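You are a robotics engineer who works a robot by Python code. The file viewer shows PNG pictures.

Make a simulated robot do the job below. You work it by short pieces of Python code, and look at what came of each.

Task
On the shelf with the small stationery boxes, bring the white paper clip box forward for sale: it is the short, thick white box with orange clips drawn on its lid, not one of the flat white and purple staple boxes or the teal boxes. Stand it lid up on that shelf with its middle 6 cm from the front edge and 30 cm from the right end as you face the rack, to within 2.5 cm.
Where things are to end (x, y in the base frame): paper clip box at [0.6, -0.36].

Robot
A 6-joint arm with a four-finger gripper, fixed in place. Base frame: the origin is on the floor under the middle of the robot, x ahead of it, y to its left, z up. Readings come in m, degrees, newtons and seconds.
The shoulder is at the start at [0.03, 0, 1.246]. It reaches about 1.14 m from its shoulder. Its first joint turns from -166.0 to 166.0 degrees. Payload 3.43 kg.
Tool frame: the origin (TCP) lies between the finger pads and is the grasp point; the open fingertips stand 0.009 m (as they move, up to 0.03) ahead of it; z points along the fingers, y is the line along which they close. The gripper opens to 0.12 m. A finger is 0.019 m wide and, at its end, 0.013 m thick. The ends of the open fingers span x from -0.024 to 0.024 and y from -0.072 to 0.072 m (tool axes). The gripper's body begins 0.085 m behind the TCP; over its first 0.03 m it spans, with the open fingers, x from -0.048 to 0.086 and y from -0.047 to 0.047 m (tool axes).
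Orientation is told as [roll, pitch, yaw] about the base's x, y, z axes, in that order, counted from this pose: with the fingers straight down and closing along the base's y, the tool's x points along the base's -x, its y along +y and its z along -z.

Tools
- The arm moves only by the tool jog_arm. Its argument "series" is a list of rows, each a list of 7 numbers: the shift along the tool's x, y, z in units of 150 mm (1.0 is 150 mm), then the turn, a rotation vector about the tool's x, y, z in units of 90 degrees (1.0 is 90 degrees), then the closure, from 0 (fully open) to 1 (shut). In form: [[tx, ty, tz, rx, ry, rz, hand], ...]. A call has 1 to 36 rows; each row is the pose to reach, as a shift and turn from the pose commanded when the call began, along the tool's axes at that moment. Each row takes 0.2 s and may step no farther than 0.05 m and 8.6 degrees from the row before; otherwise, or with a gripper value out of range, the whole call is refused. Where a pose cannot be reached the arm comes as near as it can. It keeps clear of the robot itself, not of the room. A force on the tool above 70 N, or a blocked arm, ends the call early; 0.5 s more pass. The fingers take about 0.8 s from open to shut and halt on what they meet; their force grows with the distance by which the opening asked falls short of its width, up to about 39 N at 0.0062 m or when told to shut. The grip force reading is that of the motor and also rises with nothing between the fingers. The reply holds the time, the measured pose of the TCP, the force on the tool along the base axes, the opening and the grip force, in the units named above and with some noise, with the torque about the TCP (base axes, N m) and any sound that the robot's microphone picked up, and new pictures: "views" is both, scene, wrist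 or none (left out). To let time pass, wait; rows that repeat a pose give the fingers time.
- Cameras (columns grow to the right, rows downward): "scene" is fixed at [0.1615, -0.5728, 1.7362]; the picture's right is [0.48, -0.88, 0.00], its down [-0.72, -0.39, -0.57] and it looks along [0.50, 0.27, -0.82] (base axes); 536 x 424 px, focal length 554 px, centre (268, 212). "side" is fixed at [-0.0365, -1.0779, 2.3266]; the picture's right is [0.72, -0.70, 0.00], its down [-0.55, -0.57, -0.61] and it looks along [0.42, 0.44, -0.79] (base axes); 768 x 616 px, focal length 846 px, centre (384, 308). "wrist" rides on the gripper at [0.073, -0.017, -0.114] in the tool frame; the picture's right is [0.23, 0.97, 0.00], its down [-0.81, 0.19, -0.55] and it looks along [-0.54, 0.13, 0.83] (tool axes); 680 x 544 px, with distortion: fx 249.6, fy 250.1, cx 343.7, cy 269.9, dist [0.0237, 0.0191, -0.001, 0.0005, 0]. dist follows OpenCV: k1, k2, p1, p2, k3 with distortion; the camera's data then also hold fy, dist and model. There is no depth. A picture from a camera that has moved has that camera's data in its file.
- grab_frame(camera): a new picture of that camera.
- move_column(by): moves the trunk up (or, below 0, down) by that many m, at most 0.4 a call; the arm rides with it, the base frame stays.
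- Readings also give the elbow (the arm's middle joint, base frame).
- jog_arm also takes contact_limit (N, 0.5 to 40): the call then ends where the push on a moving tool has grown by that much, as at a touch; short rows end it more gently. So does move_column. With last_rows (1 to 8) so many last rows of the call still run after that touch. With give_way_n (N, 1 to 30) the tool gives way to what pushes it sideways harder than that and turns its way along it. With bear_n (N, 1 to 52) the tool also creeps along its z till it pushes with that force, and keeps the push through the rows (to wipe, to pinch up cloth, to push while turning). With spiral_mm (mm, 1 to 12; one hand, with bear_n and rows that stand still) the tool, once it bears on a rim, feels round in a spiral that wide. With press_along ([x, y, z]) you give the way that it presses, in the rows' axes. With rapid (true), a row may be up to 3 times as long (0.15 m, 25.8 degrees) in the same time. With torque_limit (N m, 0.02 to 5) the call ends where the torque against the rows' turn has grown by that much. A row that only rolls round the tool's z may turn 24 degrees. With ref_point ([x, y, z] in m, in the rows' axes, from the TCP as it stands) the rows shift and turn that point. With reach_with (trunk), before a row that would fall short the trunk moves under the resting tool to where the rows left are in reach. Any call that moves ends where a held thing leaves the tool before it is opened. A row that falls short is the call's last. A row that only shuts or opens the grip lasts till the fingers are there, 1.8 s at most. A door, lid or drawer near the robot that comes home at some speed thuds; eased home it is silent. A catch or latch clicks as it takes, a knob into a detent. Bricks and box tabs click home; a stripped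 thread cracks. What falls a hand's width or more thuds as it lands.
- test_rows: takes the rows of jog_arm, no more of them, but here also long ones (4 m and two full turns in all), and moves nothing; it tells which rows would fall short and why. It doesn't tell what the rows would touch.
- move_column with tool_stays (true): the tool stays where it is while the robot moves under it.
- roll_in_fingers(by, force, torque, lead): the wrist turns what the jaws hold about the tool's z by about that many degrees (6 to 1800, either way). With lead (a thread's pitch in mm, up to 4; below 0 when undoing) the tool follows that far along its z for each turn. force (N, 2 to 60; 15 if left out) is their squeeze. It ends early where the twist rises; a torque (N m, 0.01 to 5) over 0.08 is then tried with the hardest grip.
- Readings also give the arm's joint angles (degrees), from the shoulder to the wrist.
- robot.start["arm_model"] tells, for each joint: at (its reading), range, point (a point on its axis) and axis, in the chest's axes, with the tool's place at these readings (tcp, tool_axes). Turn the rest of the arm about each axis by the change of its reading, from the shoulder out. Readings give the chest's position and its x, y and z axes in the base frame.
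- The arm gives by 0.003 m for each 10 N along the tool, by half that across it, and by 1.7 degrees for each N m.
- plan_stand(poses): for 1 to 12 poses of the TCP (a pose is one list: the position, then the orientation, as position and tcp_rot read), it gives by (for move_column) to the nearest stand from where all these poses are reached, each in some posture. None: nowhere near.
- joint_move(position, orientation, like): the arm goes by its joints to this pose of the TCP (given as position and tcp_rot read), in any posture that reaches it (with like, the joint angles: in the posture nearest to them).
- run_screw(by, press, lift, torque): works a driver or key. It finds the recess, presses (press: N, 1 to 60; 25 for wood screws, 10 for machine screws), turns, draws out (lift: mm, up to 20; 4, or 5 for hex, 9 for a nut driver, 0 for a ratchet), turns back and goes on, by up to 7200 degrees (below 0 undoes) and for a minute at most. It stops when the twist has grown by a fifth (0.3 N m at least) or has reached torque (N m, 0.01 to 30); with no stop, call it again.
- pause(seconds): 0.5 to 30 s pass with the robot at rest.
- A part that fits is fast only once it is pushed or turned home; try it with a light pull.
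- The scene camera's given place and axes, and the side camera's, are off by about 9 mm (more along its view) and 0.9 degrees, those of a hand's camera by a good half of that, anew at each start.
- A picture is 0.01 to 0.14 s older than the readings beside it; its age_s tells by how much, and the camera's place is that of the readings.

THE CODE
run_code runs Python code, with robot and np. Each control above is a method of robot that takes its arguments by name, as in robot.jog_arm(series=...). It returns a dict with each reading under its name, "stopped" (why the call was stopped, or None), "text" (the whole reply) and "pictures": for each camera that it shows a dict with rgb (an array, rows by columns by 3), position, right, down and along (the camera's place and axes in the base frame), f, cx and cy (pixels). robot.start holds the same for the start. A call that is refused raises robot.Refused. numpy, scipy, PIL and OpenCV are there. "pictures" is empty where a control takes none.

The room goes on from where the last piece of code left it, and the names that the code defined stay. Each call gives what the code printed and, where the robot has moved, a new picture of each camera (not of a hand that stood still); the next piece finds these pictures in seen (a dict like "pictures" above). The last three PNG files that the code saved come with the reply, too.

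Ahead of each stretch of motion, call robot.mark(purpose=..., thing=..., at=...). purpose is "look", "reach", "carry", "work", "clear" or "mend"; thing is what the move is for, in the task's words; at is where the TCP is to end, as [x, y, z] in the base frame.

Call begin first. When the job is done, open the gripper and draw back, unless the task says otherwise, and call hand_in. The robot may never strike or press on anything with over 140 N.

Request:
begin()

```text
The code runs in /workdir/runs/start0.
t: 0.0
position: [0.4338, -0.2269, 1.1365]
tcp_rot: [0.0, 0.1, 0.1]
contact_force: [-0.5, 0.1, 0.8]
wrist_torque: [0.03, -0.02, -0.01]
grip_width: 0.1194
finger_force: 0.2
joint angles: [29.4, 12.4, 0.0, 134.9, 0.0, 89.9, -29.4]
elbow: [0.1086, -0.0437, 1.6522]
trunk travel left (down, up): [-0.233, 0.307]
chest position: [0.0026, 0.0005, 1.2455]
chest axes: [[1.0, -0.0002, -0.002], [0.0002, 1.0, 0.0003], [0.002, -0.0003, 1.0]]
at 0 s; pictures: scene, wrist, side
```

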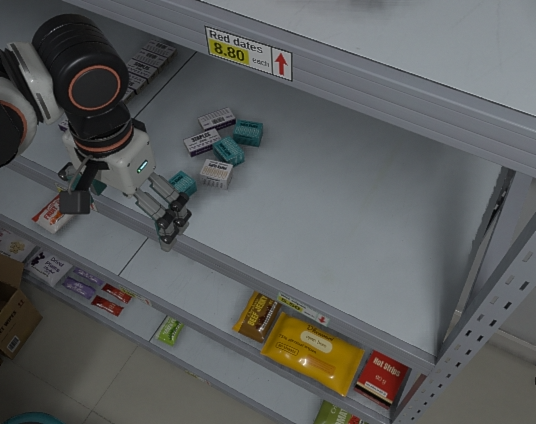

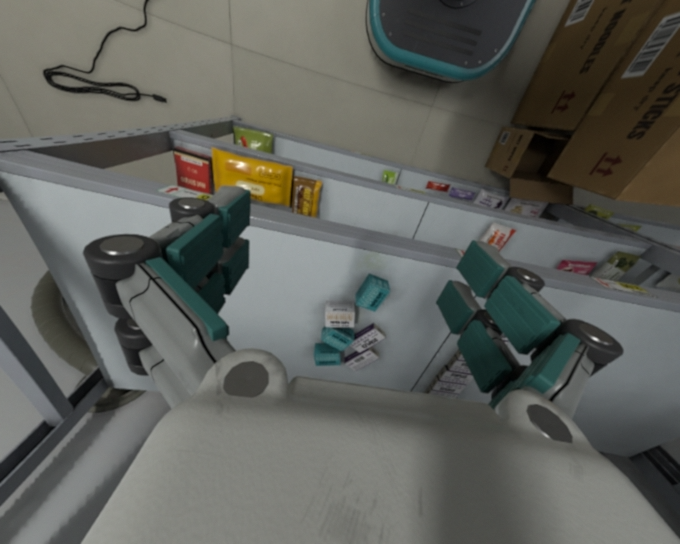

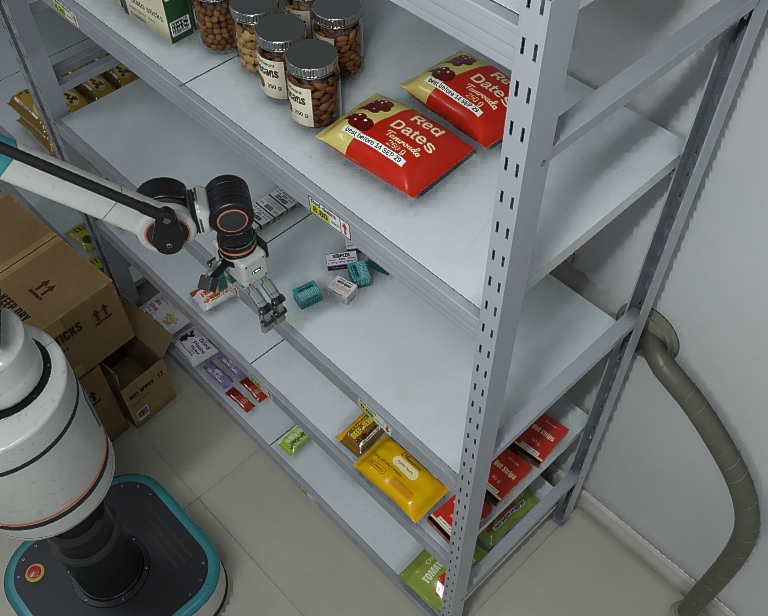

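```python
import cv2, json
from PIL import Image
S=robot.start
for k,v in S.items():
    if k!='pictures': print(k, v)
P=S['pictures']
for c,p in P.items():
    print(c,{k:v for k,v in p.items() if k!='rgb'})
def crop(p,box,s,name):
    im=Image.fromarray(p['rgb']).crop(box); im=im.resize((im.width*s,im.height*s),Image.BICUBIC); im.save(name)
crop(P['scene'],(150,90,290,210),7,'a.png')
crop(P['wrist'],(295,260,415,385),7,'b.png')
crop(P['side'],(275,225,405,325),8,'c.png')
```

```text
stopped None
text t: 0.0
position: [0.4338, -0.2269, 1.1365]
tcp_rot: [0.0, 0.1, 0.1]
contact_force: [-0.5, 0.1, 0.8]
wrist_torque: [0.03, -0.02, -0.01]
grip_width: 0.1194
finger_force: 0.2
joint angles: [29.4, 12.4, 0.0, 134.9, 0.0, 89.9, -29.4]
elbow: [0.1086, -0.0437, 1.6522]
trunk travel left (down, up): [-0.233, 0.307]
chest position: [0.0026, 0.0005, 1.2455]
chest axes: [[1.0, -0.0002, -0.002], [0.0002, 1.0, 0.0003], [0.002, -0.0003, 1.0]]
t 0.0
position [0.4338, -0.2269, 1.1365]
tcp_rot [0.0, 0.1, 0.1]
contact_force [-0.5, 0.1, 0.8]
wrist_torque [0.03, -0.02, -0.01]
grip_width 0.1194
finger_force 0.2
joint angles [29.4, 12.4, 0.0, 134.9, 0.0, 89.9, -29.4]
elbow [0.1086, -0.0437, 1.6522]
trunk travel left (down, up) [-0.233, 0.307]
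chest position [0.0026, 0.0005, 1.2455]
chest axes [[1.0, -0.0002, -0.002], [0.0002, 1.0, 0.0003], [0.002, -0.0003, 1.0]]
arm_model {'at': [29.36, 12.35, 0.0, 134.93, 0.02, 89.95, -29.35], 'range': [[-164.0, 164.0], [-52.0, 84.0], [0.0, 0.0], [28.0, 167.0], [-164.0, 164.0], [-115.0, 115.0], [-172.0, 172.0]], 'point': [[0.0278, 0.0004, -0.1742], [0.0275, 0.0004, 0.0008], [0.0505, -0.0126, 0.1228], [0.1042, -0.0431, 0.4073], [0.3417, -0.1765, 0.1367], [0.4289, -0.2255, 0.1369], [0.4291, -0.2255, 0.0719]], 'axis': [[0.002, -0.0003, -1.0], [0.0, 0.0, 0.0], [0.0, 0.0, 0.0], [0.0, 0.0, 0.0], [0.8715, -0.4903, 0.0019], [0.4903, 0.8715, 0.0011], [0.003, -0.0004, -1.0]], 'slides': [False, False, False, False, False, False, False], 'tcp': [0.4296, -0.2256, -0.1061], 'tool_axes': [[-1.0, 0.0002, -0.003], [0.0002, 1.0, -0.0004], [0.003, -0.0004, -1.0]]}
scene {'position': array([ 0.1615, -0.5728,  1.7362]), 'right': array([ 0.4765, -0.8792,  0.    ]), 'down': array([-0.7225, -0.3916, -0.5698]), 'along': array([ 0.501 ,  0.2715, -0.8218]), 'f': 554.0, 'cx': 268.0, 'cy': 212.0, 'age_s': 0.09}
wrist {'position': array([ 0.3622, -0.2437,  1.2529]), 'right': array([-0.2313,  0.9728,  0.002 ]), 'down': array([0.8111, 0.1918, 0.5527]), 'along': array([ 0.5373,  0.1295, -0.8334]), 'f': 249.6, 'cx': 343.7, 'cy': 269.9, 'fy': 250.1, 'dist': array([ 0.0237,  0.0191, -0.001 ,  0.0005,  0.    ]), 'model': 'radial', 'age_s': 0.027}
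side {'position': array([-0.0365, -1.0779,  2.3266]), 'right': array([ 0.7188, -0.6952,  0.    ]), 'down': array([-0.5508, -0.5695, -0.6102]), 'along': array([ 0.4242,  0.4386, -0.7923]), 'f': 846.2, 'cx': 384.0, 'cy': 308.0, 'age_s': 0.116}
at 0 s; pictures: a.png, b.png, c.png
```

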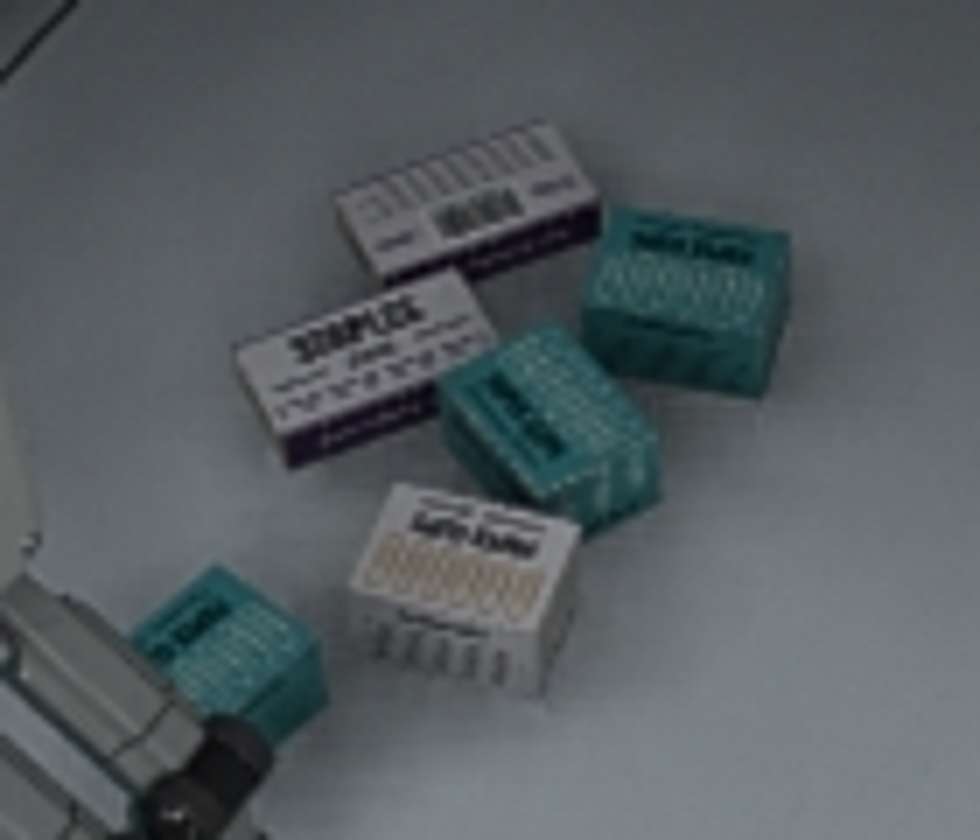

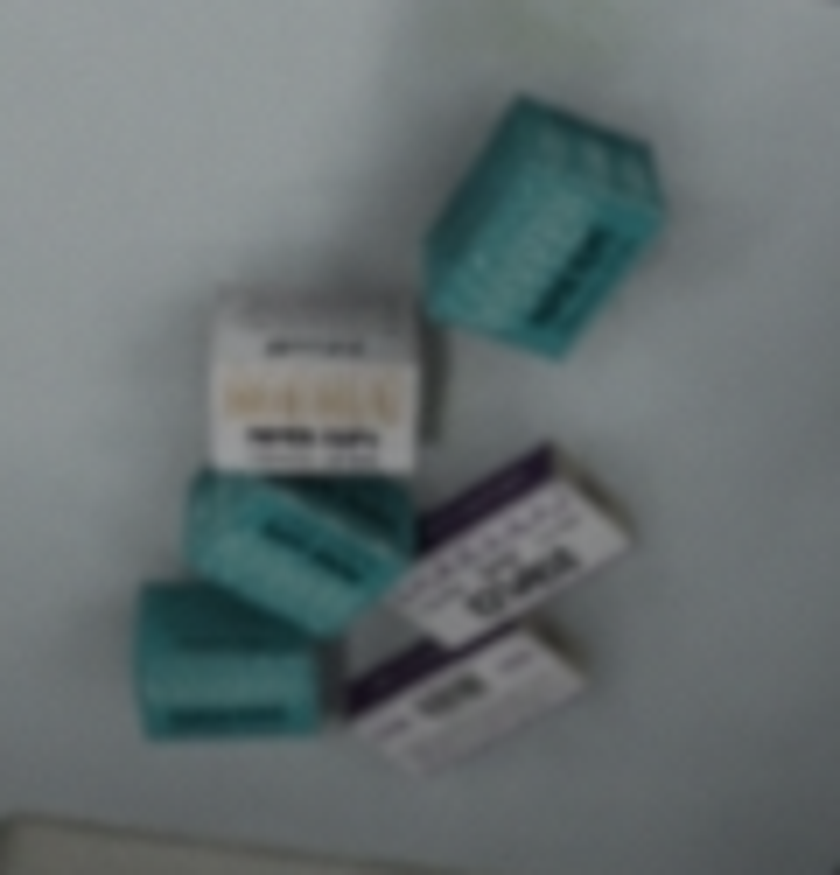

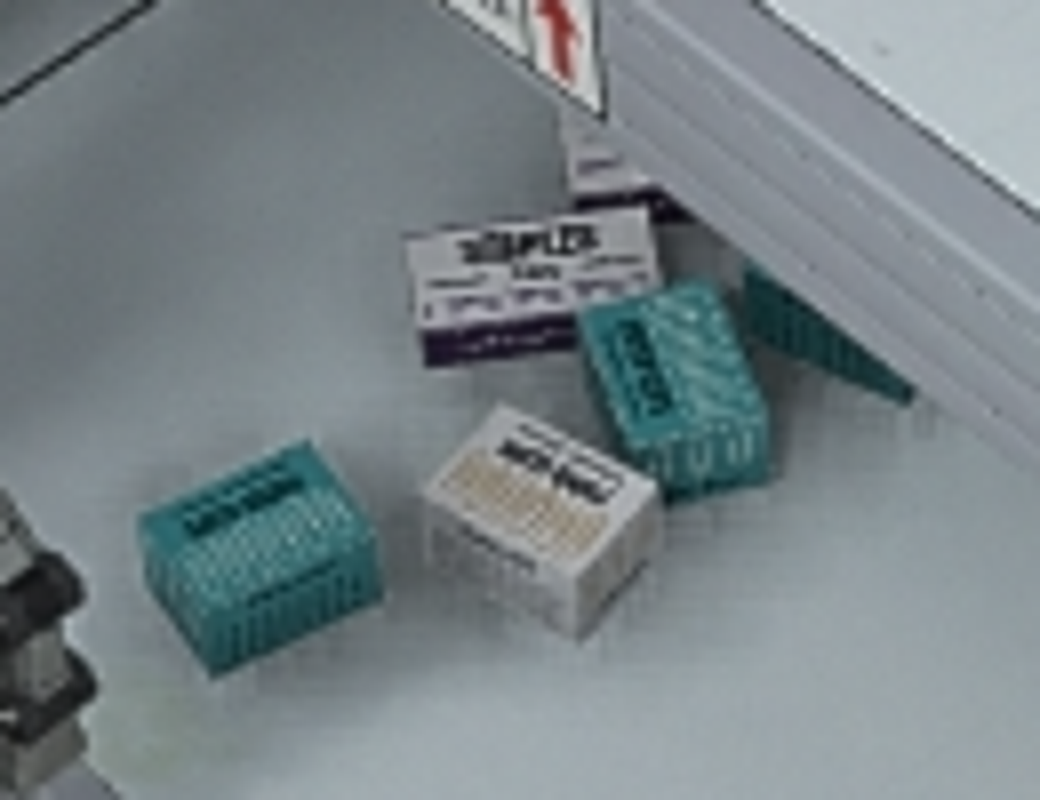

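```python
def ray(p,uv):
    u,v=uv
    if 'dist' in p:
        K=np.array([[p['f'],0,p['cx']],[0,p['fy'],p['cy']],[0,0,1]])
        x,y=cv2.undistortPoints(np.array([[[u,v]]],float),K,np.array(p['dist']))[0,0]
    else:
        x,y=(u-p['cx'])/p['f'],(v-p['cy'])/p['f']
    d=p['along']+x*p['right']+y*p['down']
    return np.array(p['position']),d/np.linalg.norm(d)
def proj(p,X):
    X=np.atleast_2d(X)-p['position']
    c=np.stack([X@p['right'],X@p['down'],X@p['along']],1)
    K=np.array([[p['f'],0,p['cx']],[0,p.get('fy',p['f']),p['cy']],[0,0,1]])
    return cv2.projectPoints(c,np.zeros(3),np.zeros(3),K,np.array(p.get('dist',np.zeros(5))))[0][:,0]
def tri(rs):
    A=sum(np.eye(3)-np.outer(d,d) for o,d in rs); b=sum((np.eye(3)-np.outer(d,d))@o for o,d in rs)
    X=np.linalg.solve(A,b)
    return X,[np.linalg.norm(np.cross(X-o,d)) for o,d in rs]
def onz(p,uv,z):
    o,d=ray(p,uv); return o+d*(z-o[2])/d[2]
def un(o,s,uv): return (o[0]+(uv[0]+.5)/s-.5,o[1]+(uv[1]+.5)/s-.5)
np.set_printoptions(precision=4,suppress=True)
sc=[(394,481),(583,523),(537,630),(348,589),(541,692)]
sd=[(500,402),(661,484),(580,574),(420,487),(580,640)]
wr=[(416,472),(213,470),(212,366),(418,366),(220,288)]
for a,b,c in zip(sc,sd,wr):
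    r=[ray(P['scene'],un((150,90),7,a)),ray(P['side'],un((275,225),8,b)),ray(P['wrist'],un((295,260),7,c))]
    print(tri(r), tri([r[0],r[2]])[0], tri([r[1],r[2]])[0])
for c in P:
    Image.fromarray(P[c]['rgb']).resize((P[c]['rgb'].shape[1]*2,P[c]['rgb'].shape[0]*2),Image.BICUBIC).save(c+'.png')
```

```text
(array([ 0.7283, -0.1327,  0.8889]), [np.float64(0.00990684768366614), np.float64(0.009187189614205862), np.float64(0.0013805330218558064)]) [ 0.7194 -0.1344  0.9037] [ 0.7287 -0.1361  0.8847]
(array([ 0.7357, -0.1909,  0.8958]), [np.float64(0.009983069965895281), np.float64(0.007850060570360513), np.float64(0.0022814606232884078)]) [ 0.7259 -0.1917  0.9104] [ 0.7363 -0.1943  0.8911]
(array([ 0.6987, -0.1981,  0.8937]), [np.float64(0.009926136655222842), np.float64(0.007093098451072893), np.float64(0.00291491098862692)]) [ 0.6869 -0.1999  0.9115] [ 0.6999 -0.2014  0.8884]
(array([ 0.6914, -0.1407,  0.8864]), [np.float64(0.009480001190921317), np.float64(0.007039670787972866), np.float64(0.0025458465626275097)]) [ 0.6787 -0.1448  0.9058] [ 0.6927 -0.1435  0.8813]
(array([ 0.6982, -0.1973,  0.8635]), [np.float64(0.010817924016854897), np.float64(0.006624815744807499), np.float64(0.004306859830091121)]) [ 0.6854 -0.1997  0.8835] [ 0.6991 -0.2006  0.8573]
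at 0 s; pictures: scene.png, wrist.png, side.png
```

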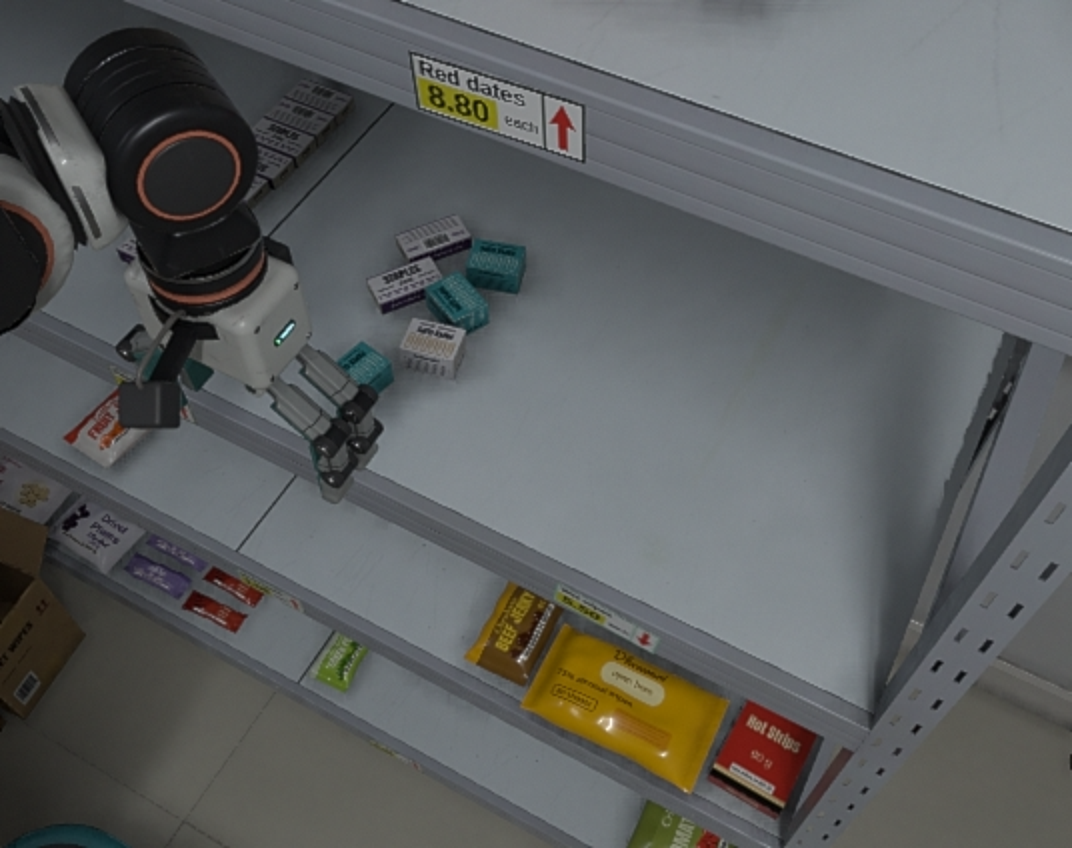

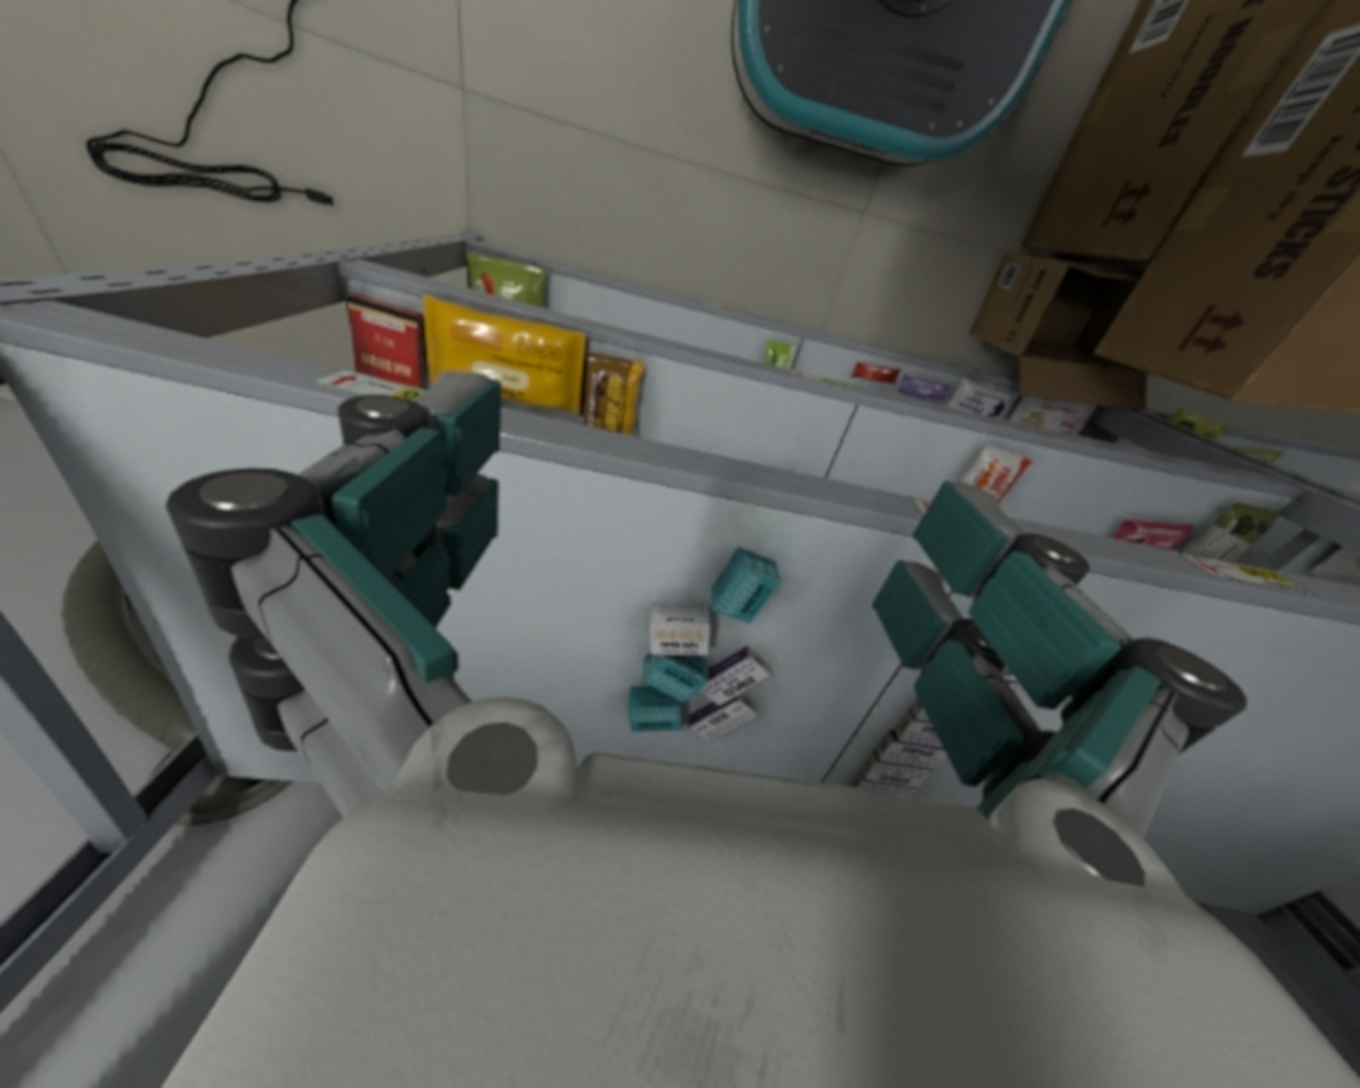

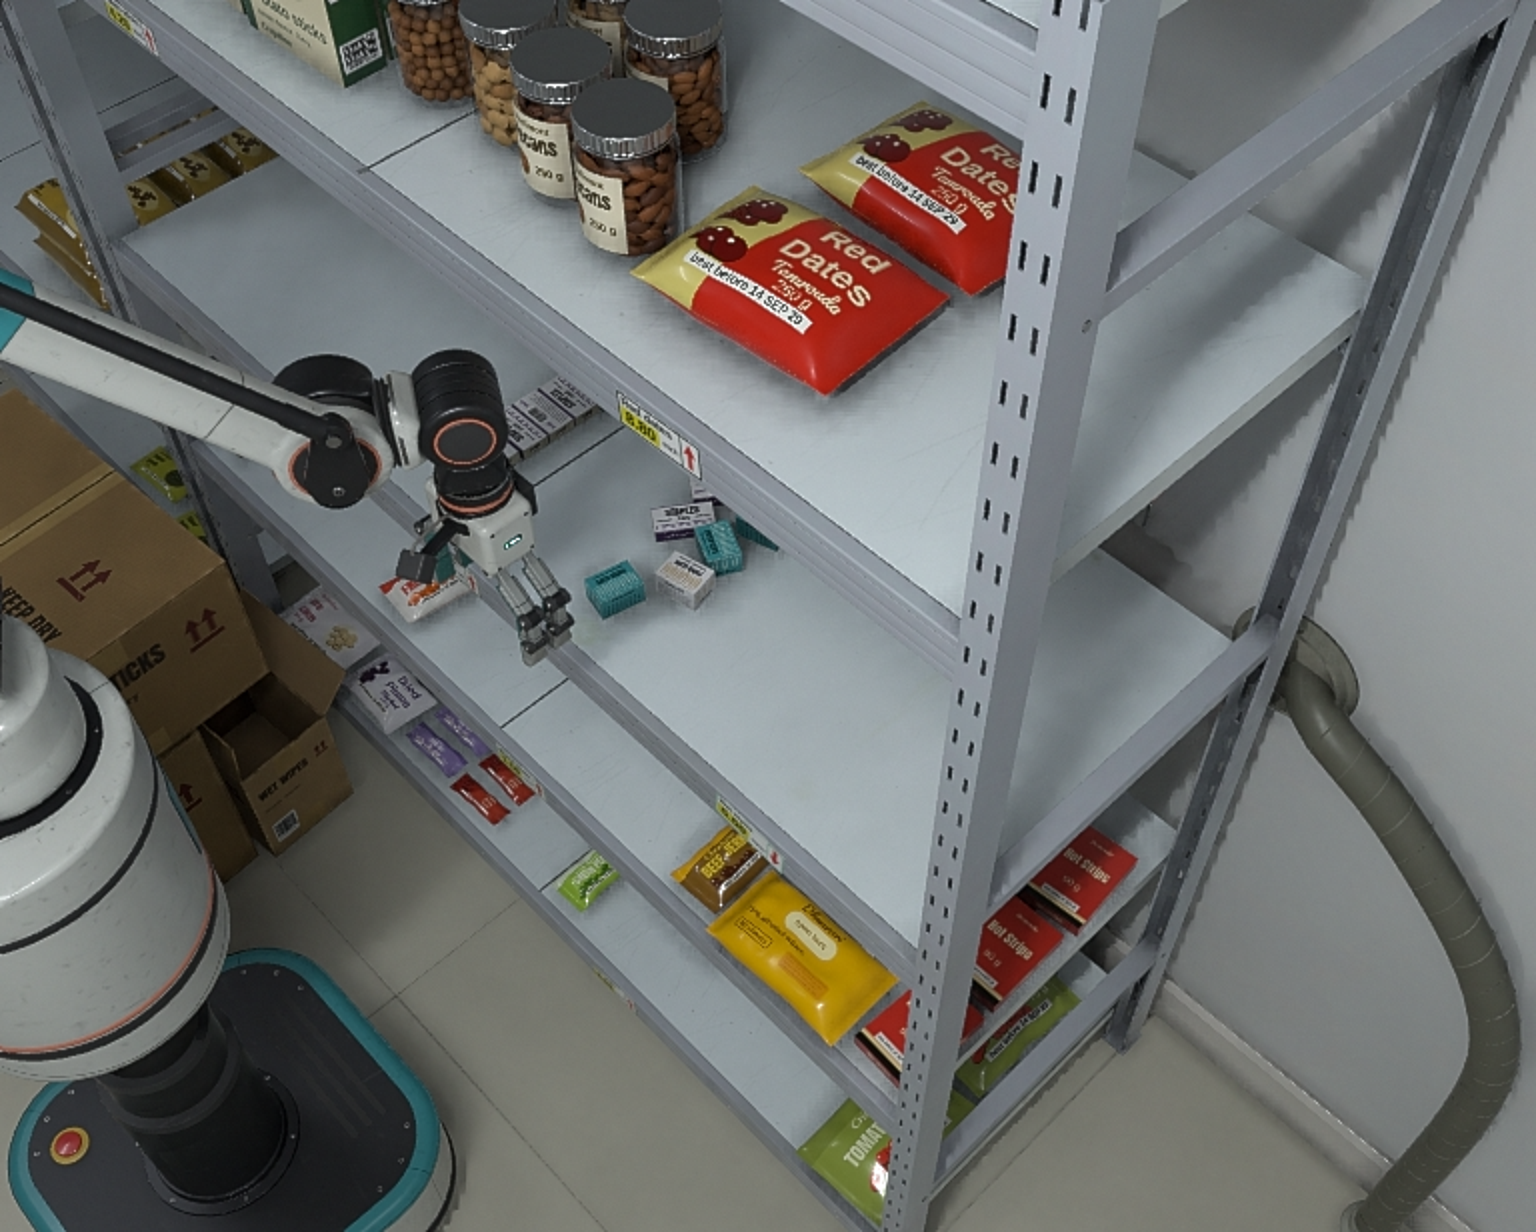

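```python
from scipy.optimize import least_squares
from scipy.spatial.transform import Rotation as Rot
h=lambda uv: un((0,0),2,uv)
A=lambda uv: un((150,90),7,uv); B=lambda uv: un((275,225),8,uv); C=lambda uv: un((295,260),7,uv)
obs={}
for i,(a,b,c) in enumerate(zip(sc,sd,wr)): obs['box%d'%i]={'scene':A(a),'side':B(b),'wrist':C(c)}
obs['wipFR']={'scene':h((692,793)),'side':h((832,1045)),'wrist':h((424,296))}
obs['wipFL']={'scene':h((523,707)),'side':h((708,930)),'wrist':h((585,333))}
obs['wipBR']={'scene':h((728,700)),'side':h((895,980))}
obs['seam']={'scene':h((237,551)),'side':h((501,726)),'wrist':h((857,404))}
obs['seam2']={'scene':h((299,682)),'side':h((541,890)),'wrist':h((802,340))}
obs['tile']={'scene':h((183,820)),'side':h((398,996)),'wrist':h((864,212))}
obs['labTL']={'scene':h((410,52)),'side':h((617,391))}
obs['labTR']={'scene':h((584,105)),'side':h((699,449))}
obs['labBR']={'scene':h((584,162)),'side':h((700,481))}
obs['labBL']={'scene':h((418,108)),'side':h((620,422))}
obs['t1far_left']={'scene':A((217,564)),'side':B((306,438)),'wrist':C((562,360))}
obs['t1far_right']={'scene':A((322,645)),'side':B((376,528)),'wrist':C((430,312))}
obs['t1near_left']={'side':B((138,518)),'wrist':C((668,210))}
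obs['t1near_right']={'side':B((208,612)),'wrist':C((530,160))}
obs['stA']={'scene':A((234,345)),'side':B((404,236)),'wrist':C((634,535))}
obs['stB']={'scene':A((280,433)),'side':B((419,330)),'wrist':C((556,474))}
obs['stBb']={'scene':A((288,470)),'side':B((424,368)),'wrist':C((549,440))}
obs['stC']={'scene':A((455,266)),'side':B((645,207)),'wrist':C((455,650))}
obs['t2a']={'scene':A((550,318)),'side':B((712,280)),'wrist':C((330,640))}
obs['t2b']={'scene':A((437,380)),'side':B((577,312)),'wrist':C((412,560))}
obs['t2c']={'scene':A((545,500)),'side':B((632,448)),'wrist':C((250,478))}
obs['t2d']={'scene':A((660,433)),'side':B((768,415)),'wrist':C((185,560))}
obs['frontR']={'scene':h((872,714))}
def adj(p,x):
    q=dict(p); R=Rot.from_rotvec(x[3:6]).as_matrix()
    q['position']=p['position']+x[:3]
    for k in('right','down','along'): q[k]=R@p[k]
    return q
names=[k for k in obs if len(obs[k])>1]
cams=['scene','side','wrist']
X0=np.array([tri([ray(P[c],uv) for c,uv in obs[n].items()])[0] for n in names])
def res(x):
    r=[]
    Q={c:adj(P[c],x[6*i:6*i+6]) for i,c in enumerate(cams)}
    for i,c in enumerate(cams):
        k=.55 if c=='wrist' else 1
        r+=list(x[6*i:6*i+3]/(.006*k))+list(x[6*i+3:6*i+6]/np.radians(.55*k))
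    X=x[18:].reshape(-1,3)
    for n,Xi in zip(names,X):
        for c,uv in obs[n].items(): r+=list((proj(Q[c],Xi)[0]-uv)/.6)
        if n=='tile': r.append(Xi[2]/.002)
    i=names.index
    r+=[(X[i('box%d'%k),2]-X[i('box0'),2])/.001 for k in(1,2,3)]
    return np.array(r)
so=least_squares(res,np.r_[np.zeros(18),X0.ravel()],loss='soft_l1')
print(so.cost); print(so.x[:18].reshape(3,6)*[1,1,1,57.3,57.3,57.3])
for n,X in zip(names,so.x[18:].reshape(-1,3)): print(n,X)
Q={c:adj(P[c],so.x[6*i:6*i+6]) for i,c in enumerate(cams)}
crop(P['scene'],(150,210,330,320),6,'a.png')
crop(P['side'],(130,160,310,345),6,'b.png')
crop(P['side'],(400,230,560,500),4,'c.png')
```

```text
16.498571577781785
[[ 0.      0.0051 -0.0084 -0.2355  0.3808  0.1231]
 [ 0.0001 -0.0013  0.0016  0.5859  0.3598  0.3527]
 [-0.     -0.0008  0.0013 -0.0383 -0.2062 -0.1275]]
box0 [ 0.6905 -0.1479  0.9303]
box1 [ 0.7021 -0.1996  0.9304]
box2 [ 0.666  -0.2071  0.9303]
box3 [ 0.6544 -0.1564  0.9303]
box4 [ 0.6653 -0.2066  0.9023]
wipFR [ 0.5384 -0.5503  0.5394]
wipFL [ 0.5358 -0.3469  0.5344]
wipBR [ 0.647  -0.5446  0.5421]
seam [0.5419 0.0528 0.531 ]
seam2 [0.5464 0.0603 0.0826]
tile [ 0.3009  0.1161 -0.0001]
labTL [ 0.5309 -0.2965  1.384 ]
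labTR [ 0.533  -0.3906  1.3876]
labBR [ 0.5293 -0.3937  1.357 ]
labBL [ 0.5283 -0.2995  1.353 ]
t1far_left [ 0.6441 -0.122   0.9305]
t1far_right [ 0.6377 -0.158   0.9285]
t1near_left [ 0.5943 -0.111   0.9292]
t1near_right [ 0.5884 -0.1467  0.9275]
stA [ 0.72   -0.0747  0.9138]
stB [ 0.6986 -0.1047  0.9161]
stBb [ 0.6975 -0.1063  0.9033]
stC [ 0.7741 -0.1139  0.9167]
t2a [ 0.7612 -0.1547  0.9298]
t2b [ 0.727  -0.1388  0.9287]
t2c [ 0.7013 -0.189   0.9341]
t2d [ 0.7405 -0.2005  0.928 ]
at 0 s; pictures: a.png, b.png, c.png
```

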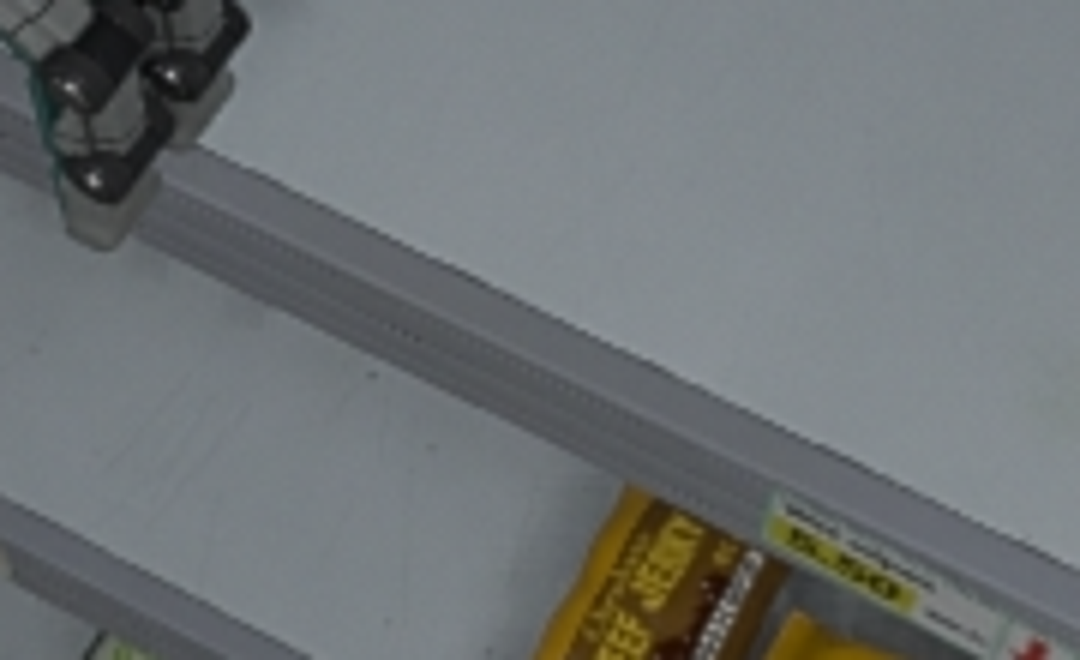

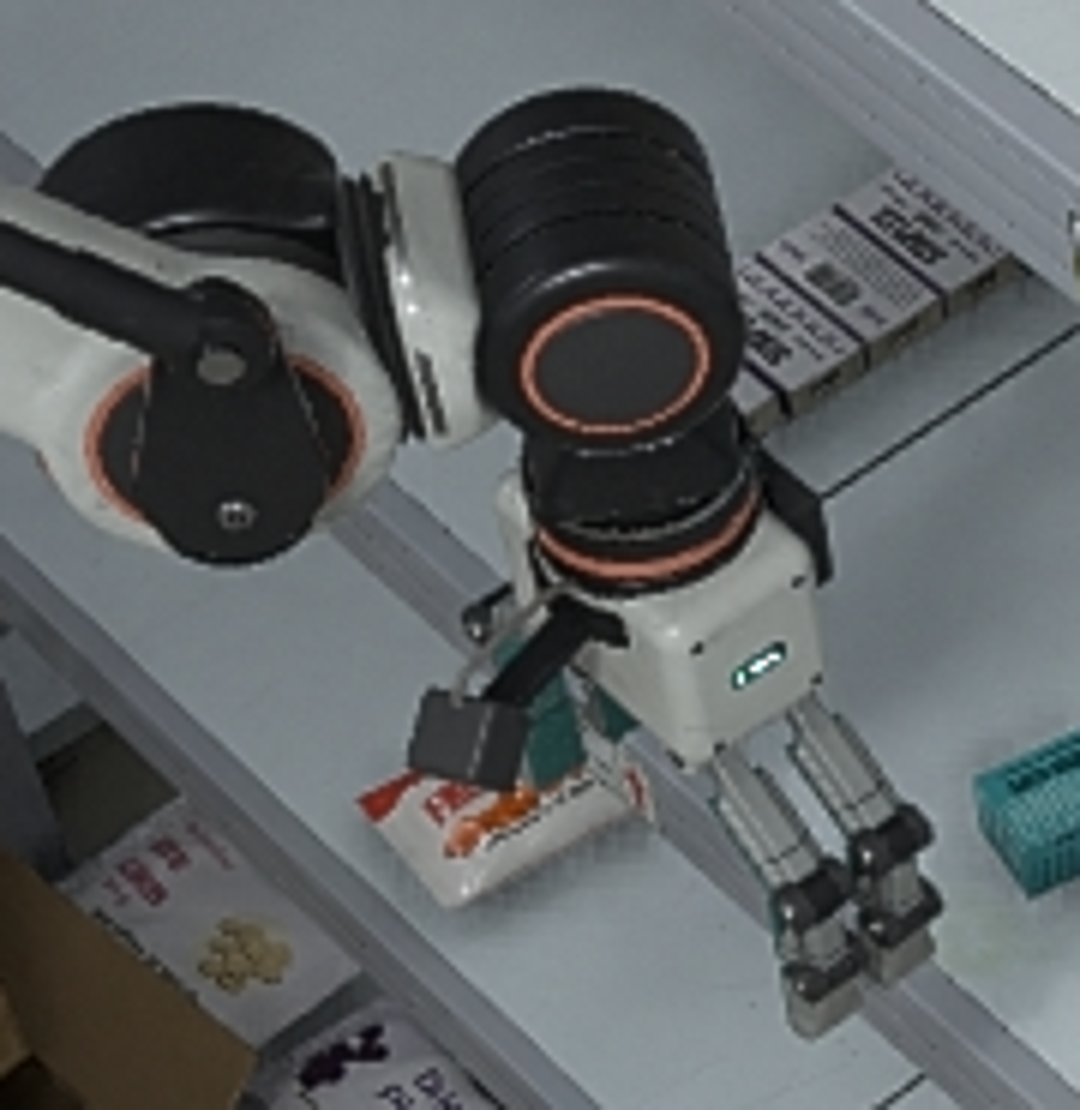

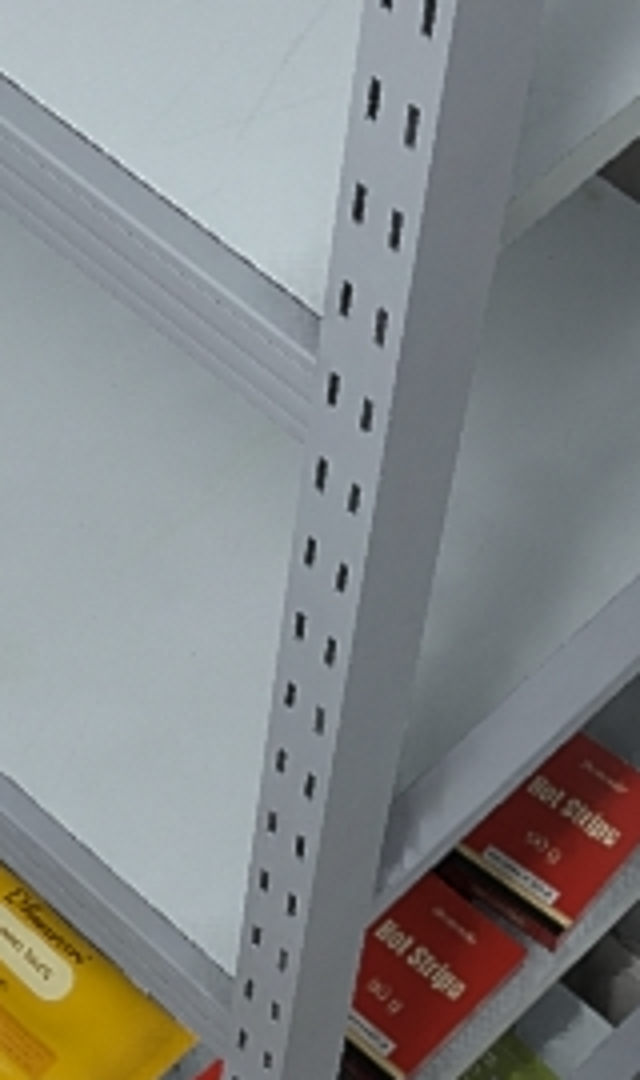

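```python
def onx(p,uv,x):
    o,d=ray(p,uv); return o+d*(x-o[0])/d[0]
print('upper beam bottom', [onx(Q['scene'],h(uv),.53) for uv in [(127,0),(700,220),(1040,345)]], onx(Q['side'],un((400,230),4,(305,442)),.53))
print('board front edge scene',[onz(Q['scene'],un((150,210),6,uv),.902) for uv in [(200,143),(1070,565)]])
print('beam front top',[onz(Q['scene'],un((150,210),6,uv),.902) for uv in [(170,188),(760,482)]])
print('board front edge wrist',[onz(Q['wrist'],h(uv),.902) for uv in [(5,343),(510,452),(900,535),(1350,620)]])
print('right end',[onz(Q['scene'],h(uv),.902) for uv in [(872,714),(1003,335)]],[onz(Q['wrist'],h(uv),.902) for uv in [(215,770)]])
R0=np.diag([-1.,1,-1])
def Rtool(rpy): return Rot.from_euler('xyz',rpy,degrees=True).as_matrix()@R0
def arm(tcp,R,dz):
    sh=np.array([.0301,.0009,1.2463+dz]); w=np.array(tcp)-R[:,2]*.243
    e=(w-sh)*[1,1,0]; r=np.linalg.norm(e); e/=r
    f=w-.1*e; a,b=r-.1,f[2]-sh[2]; d=np.hypot(a,b)
    el=np.arctan2(b,a)+np.arccos((.416**2+d*d-.384**2)/(2*.416*d))
    E=sh+.416*(np.cos(el)*e+np.sin(el)*np.array([0,0,1]))
    return sh,E,f,w
def clear(tcp,R,dz,c=(.528,1.335)):
    sh,E,f,w=arm(tcp,R,dz)
    pts=np.vstack([np.linspace(E,f,40),np.linspace(f,w,10)])
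    return np.min(np.hypot(np.maximum(c[0]-pts[:,0],0),np.maximum(c[1]-pts[:,2],0)))
for dz in(0,-.1,-.14,-.2):
    for tilt in(0,15,20,25):
        R=Rtool([0,-tilt,12.6])
        print(dz,tilt,R[:,2],[round(clear(np.array([.675,-.178,.935])-R[:,2]*b,R,dz),3) for b in(0,.06)],round(clear([.675,-.178,.98],R,dz),3))
im=cv2.resize(P['side']['rgb'],None,fx=2,fy=2,interpolation=cv2.INTER_CUBIC)
pts=list(arm(S['position'],R0,0))+[np.array(S['position'])+R0@np.array([a,b,.009]) for a in(-.024,.024) for b in(-.072,-.06)]
for u in proj(Q['side'],np.array(pts)): cv2.circle(im,tuple(int(round(t*2+.5)) for t in u),3,(255,0,0),-1)
Image.fromarray(im[250:700,0:700]).resize((1400,900)).save('a.png')
im=cv2.resize(P['scene']['rgb'],None,fx=4,fy=4,interpolation=cv2.INTER_CUBIC)
for u in proj(Q['scene'],np.array(pts[2:])): cv2.circle(im,tuple(int(round(t*4+1.5)) for t in u),3,(255,0,0),-1)
Image.fromarray(im[0:1100,0:1000]).save('b.png')
```

```text
upper beam bottom [array([ 0.53  , -0.107 ,  1.3504]), array([ 0.53  , -0.4557,  1.3474]), array([ 0.53  , -0.6166,  1.3492])] [ 0.53   -0.6577  1.3545]
board front edge scene [array([ 0.5447, -0.1891,  0.902 ]), array([ 0.5446, -0.4701,  0.902 ])]
beam front top [array([ 0.5276, -0.19  ,  0.902 ]), array([ 0.5264, -0.3848,  0.902 ])]
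board front edge wrist [array([ 0.5454, -0.6399,  0.902 ]), array([ 0.544 , -0.3397,  0.902 ]), array([ 0.5454, -0.0185,  0.902 ]), array([0.5411, 0.3905, 0.902 ])]
right end [array([ 0.5436, -0.6526,  0.902 ]), array([ 0.9603, -0.6403,  0.902 ])] [array([ 1.0263, -0.6487,  0.902 ])]
0 0 [ 0.  0. -1.] [np.float64(0.05), np.float64(0.026)] 0.033
0 15 [ 0.2526  0.0565 -0.9659] [np.float64(0.086), np.float64(0.078)] 0.072
0 20 [ 0.3338  0.0746 -0.9397] [np.float64(0.099), np.float64(0.098)] 0.088
0 25 [ 0.4124  0.0922 -0.9063] [np.float64(0.113), np.float64(0.118)] 0.103
-0.1 0 [ 0.  0. -1.] [np.float64(0.076), np.float64(0.045)] 0.054
-0.1 15 [ 0.2526  0.0565 -0.9659] [np.float64(0.11), np.float64(0.092)] 0.09
-0.1 20 [ 0.3338  0.0746 -0.9397] [np.float64(0.124), np.float64(0.112)] 0.105
-0.1 25 [ 0.4124  0.0922 -0.9063] [np.float64(0.138), np.float64(0.125)] 0.121
-0.14 0 [ 0.  0. -1.] [np.float64(0.087), np.float64(0.053)] 0.063
-0.14 15 [ 0.2526  0.0565 -0.9659] [np.float64(0.12), np.float64(0.097)] 0.097
-0.14 20 [ 0.3338  0.0746 -0.9397] [np.float64(0.134), np.float64(0.115)] 0.111
-0.14 25 [ 0.4124  0.0922 -0.9063] [np.float64(0.148), np.float64(0.125)] 0.127
-0.2 0 [ 0.  0. -1.] [np.float64(0.104), np.float64(0.066)] 0.076
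-0.2 15 [ 0.2526  0.0565 -0.9659] [np.float64(0.134), np.float64(0.104)] 0.106
-0.2 20 [ 0.3338  0.0746 -0.9397] [np.float64(0.147), np.float64(0.115)] 0.12
-0.2 25 [ 0.4124  0.0922 -0.9063] [np.float64(0.162), np.float64(0.125)] 0.135
at 0 s; pictures: a.png, b.png
```

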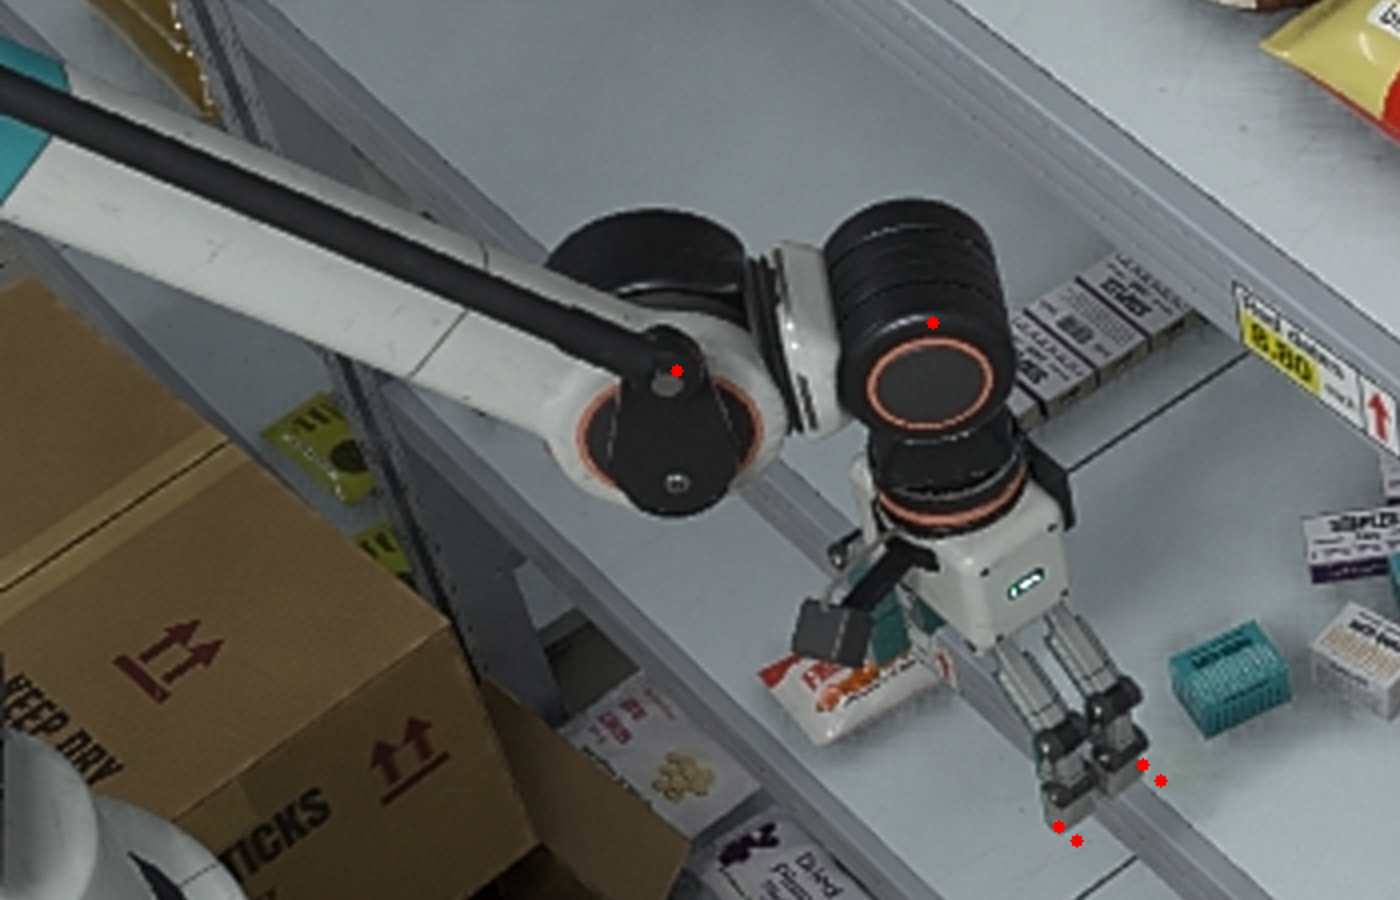

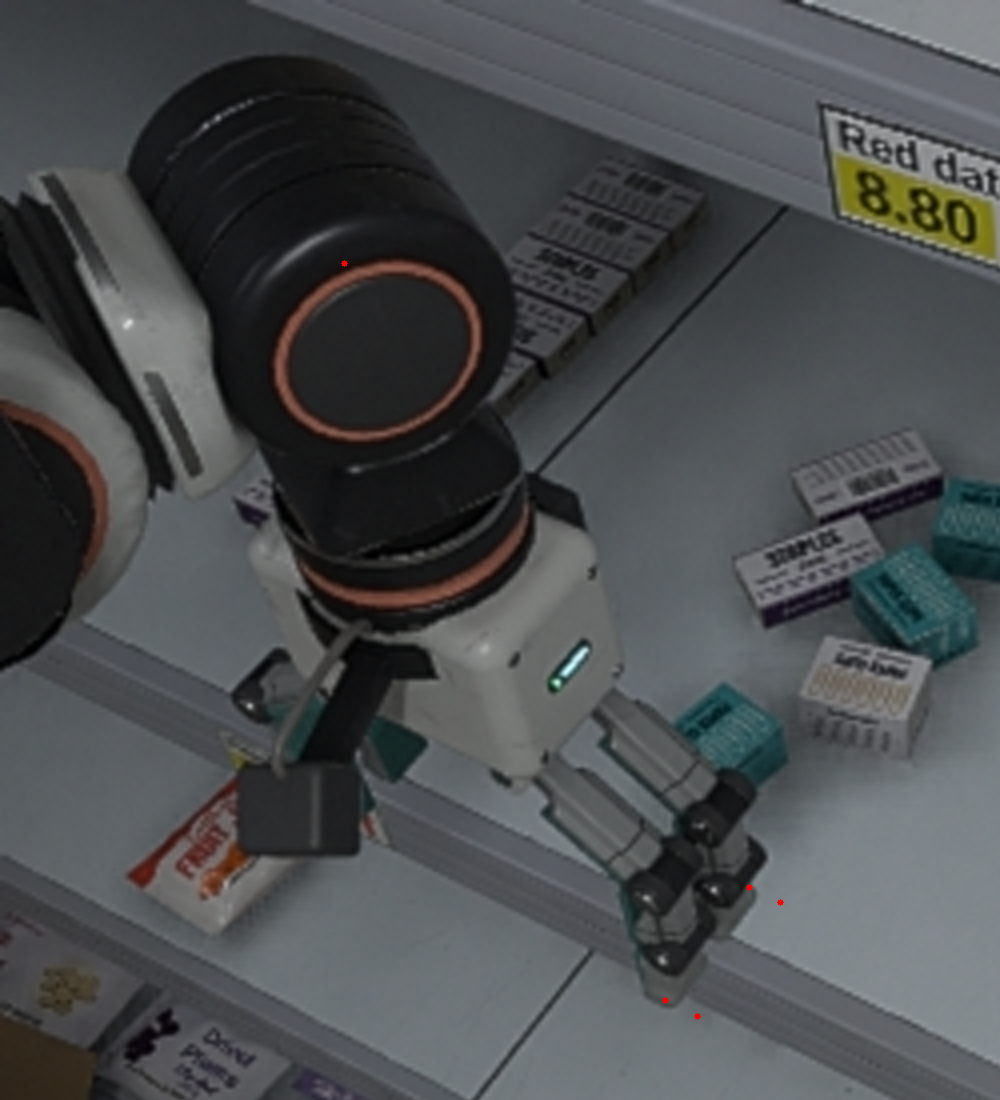

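```python
robot.mark(purpose='reach',thing='paper clip box',at=[0.434,-0.227,1.007])
r=robot.move_column(by=-0.13); print(r['text'])
```

```text
t: 2.2
position: [0.4345, -0.2264, 1.0062]
tcp_rot: [0.0, 0.1, 0.1]
contact_force: [-0.2, -0.2, 0.5]
wrist_torque: [-0.01, 0.03, -0.03]
grip_width: 0.1194
finger_force: 0.0
joint angles: [29.4, 12.4, 0.0, 135.0, 0.0, 90.0, -29.3]
elbow: [0.1076, -0.0428, 1.522]
trunk travel left (down, up): [-0.103, 0.437]
chest position: [0.0017, -0.0008, 1.1166]
chest axes: [[1.0, 0.0, -0.0021], [0.0, 1.0, 0.0004], [0.0021, -0.0004, 1.0]]
at 2 s; pictures: scene, wrist, side
```

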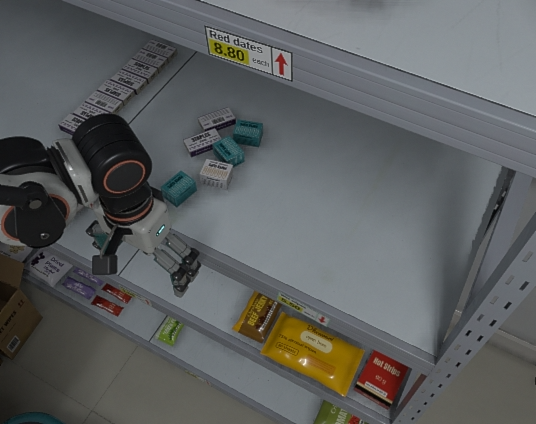

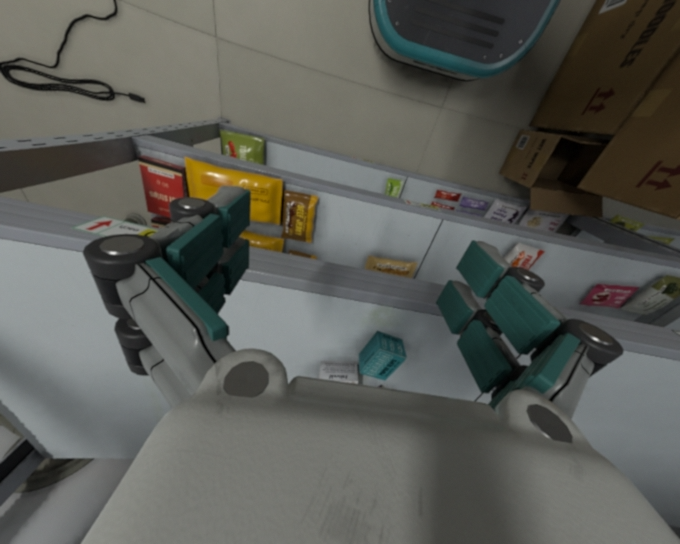

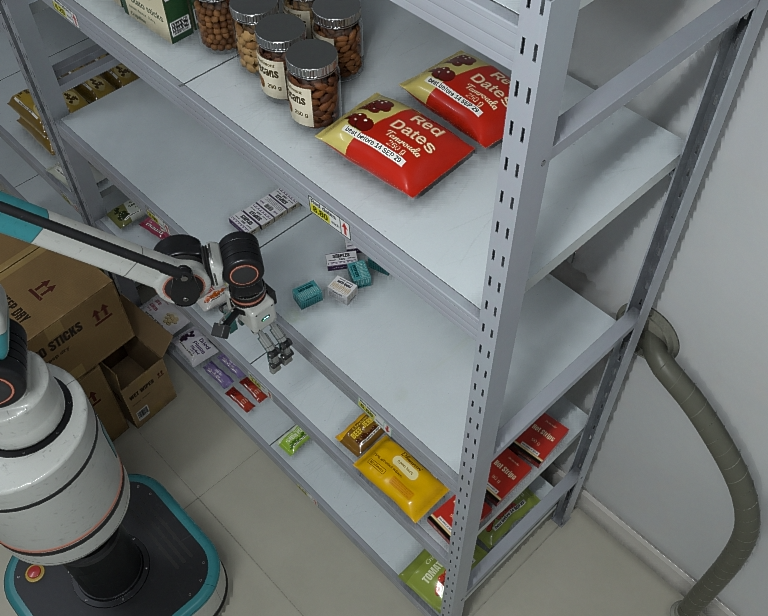

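```python
P1=dict(seen); r1=r
def rows_to(cur,way,n=None,step=.03):
    # way: list of (pos,R,closure); smooth timing along a spline through the way points
    from scipy.spatial.transform import Slerp
    from scipy.interpolate import PchipInterpolator
    p0,Ra,g0=cur
    W=[cur]+way
    ps=np.array([w[0] for w in W],float)
    s=np.r_[0,np.cumsum(np.linalg.norm(np.diff(ps,axis=0),axis=1)+1e-6)]; L=s[-1]; s/=L
    n=n or max(3,int(np.ceil(1.5*L/step)))
    t=np.arange(1,n+1)/n; t=3*t*t-2*t**3
    pp=PchipInterpolator(s,ps)(t); RR=Slerp(s,Rot.from_matrix([w[1] for w in W]))(np.clip(t,0,1)).as_matrix(); gg=np.interp(t,s,[w[2] for w in W])
    rows=[list(map(float,np.r_[Ra.T@(p-p0)/.15,Rot.from_matrix(Ra.T@R).as_rotvec()/(np.pi/2),g])) for p,R,g in zip(pp,RR,gg)]
    return rows,pp,RR
cur=(np.array(r['position']),Rtool(r['tcp_rot']),0.)
Rg=Rtool([0,-15,12.6])
tgt=(np.array([.662,-.181,.992]),Rg,.42)
rows,pp,RR=rows_to(cur,[tgt])
print([round(clear(p,R,-.13),3) for p,R in zip(pp,RR)])
t=robot.test_rows(series=rows); print(t['text'])
```

```text
[np.float64(0.124), np.float64(0.119), np.float64(0.111), np.float64(0.103), np.float64(0.097), np.float64(0.096), np.float64(0.098), np.float64(0.101), np.float64(0.104), np.float64(0.101), np.float64(0.097), np.float64(0.095)]
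every row is in reach
at 2 s; pictures: scene, wrist, side
```

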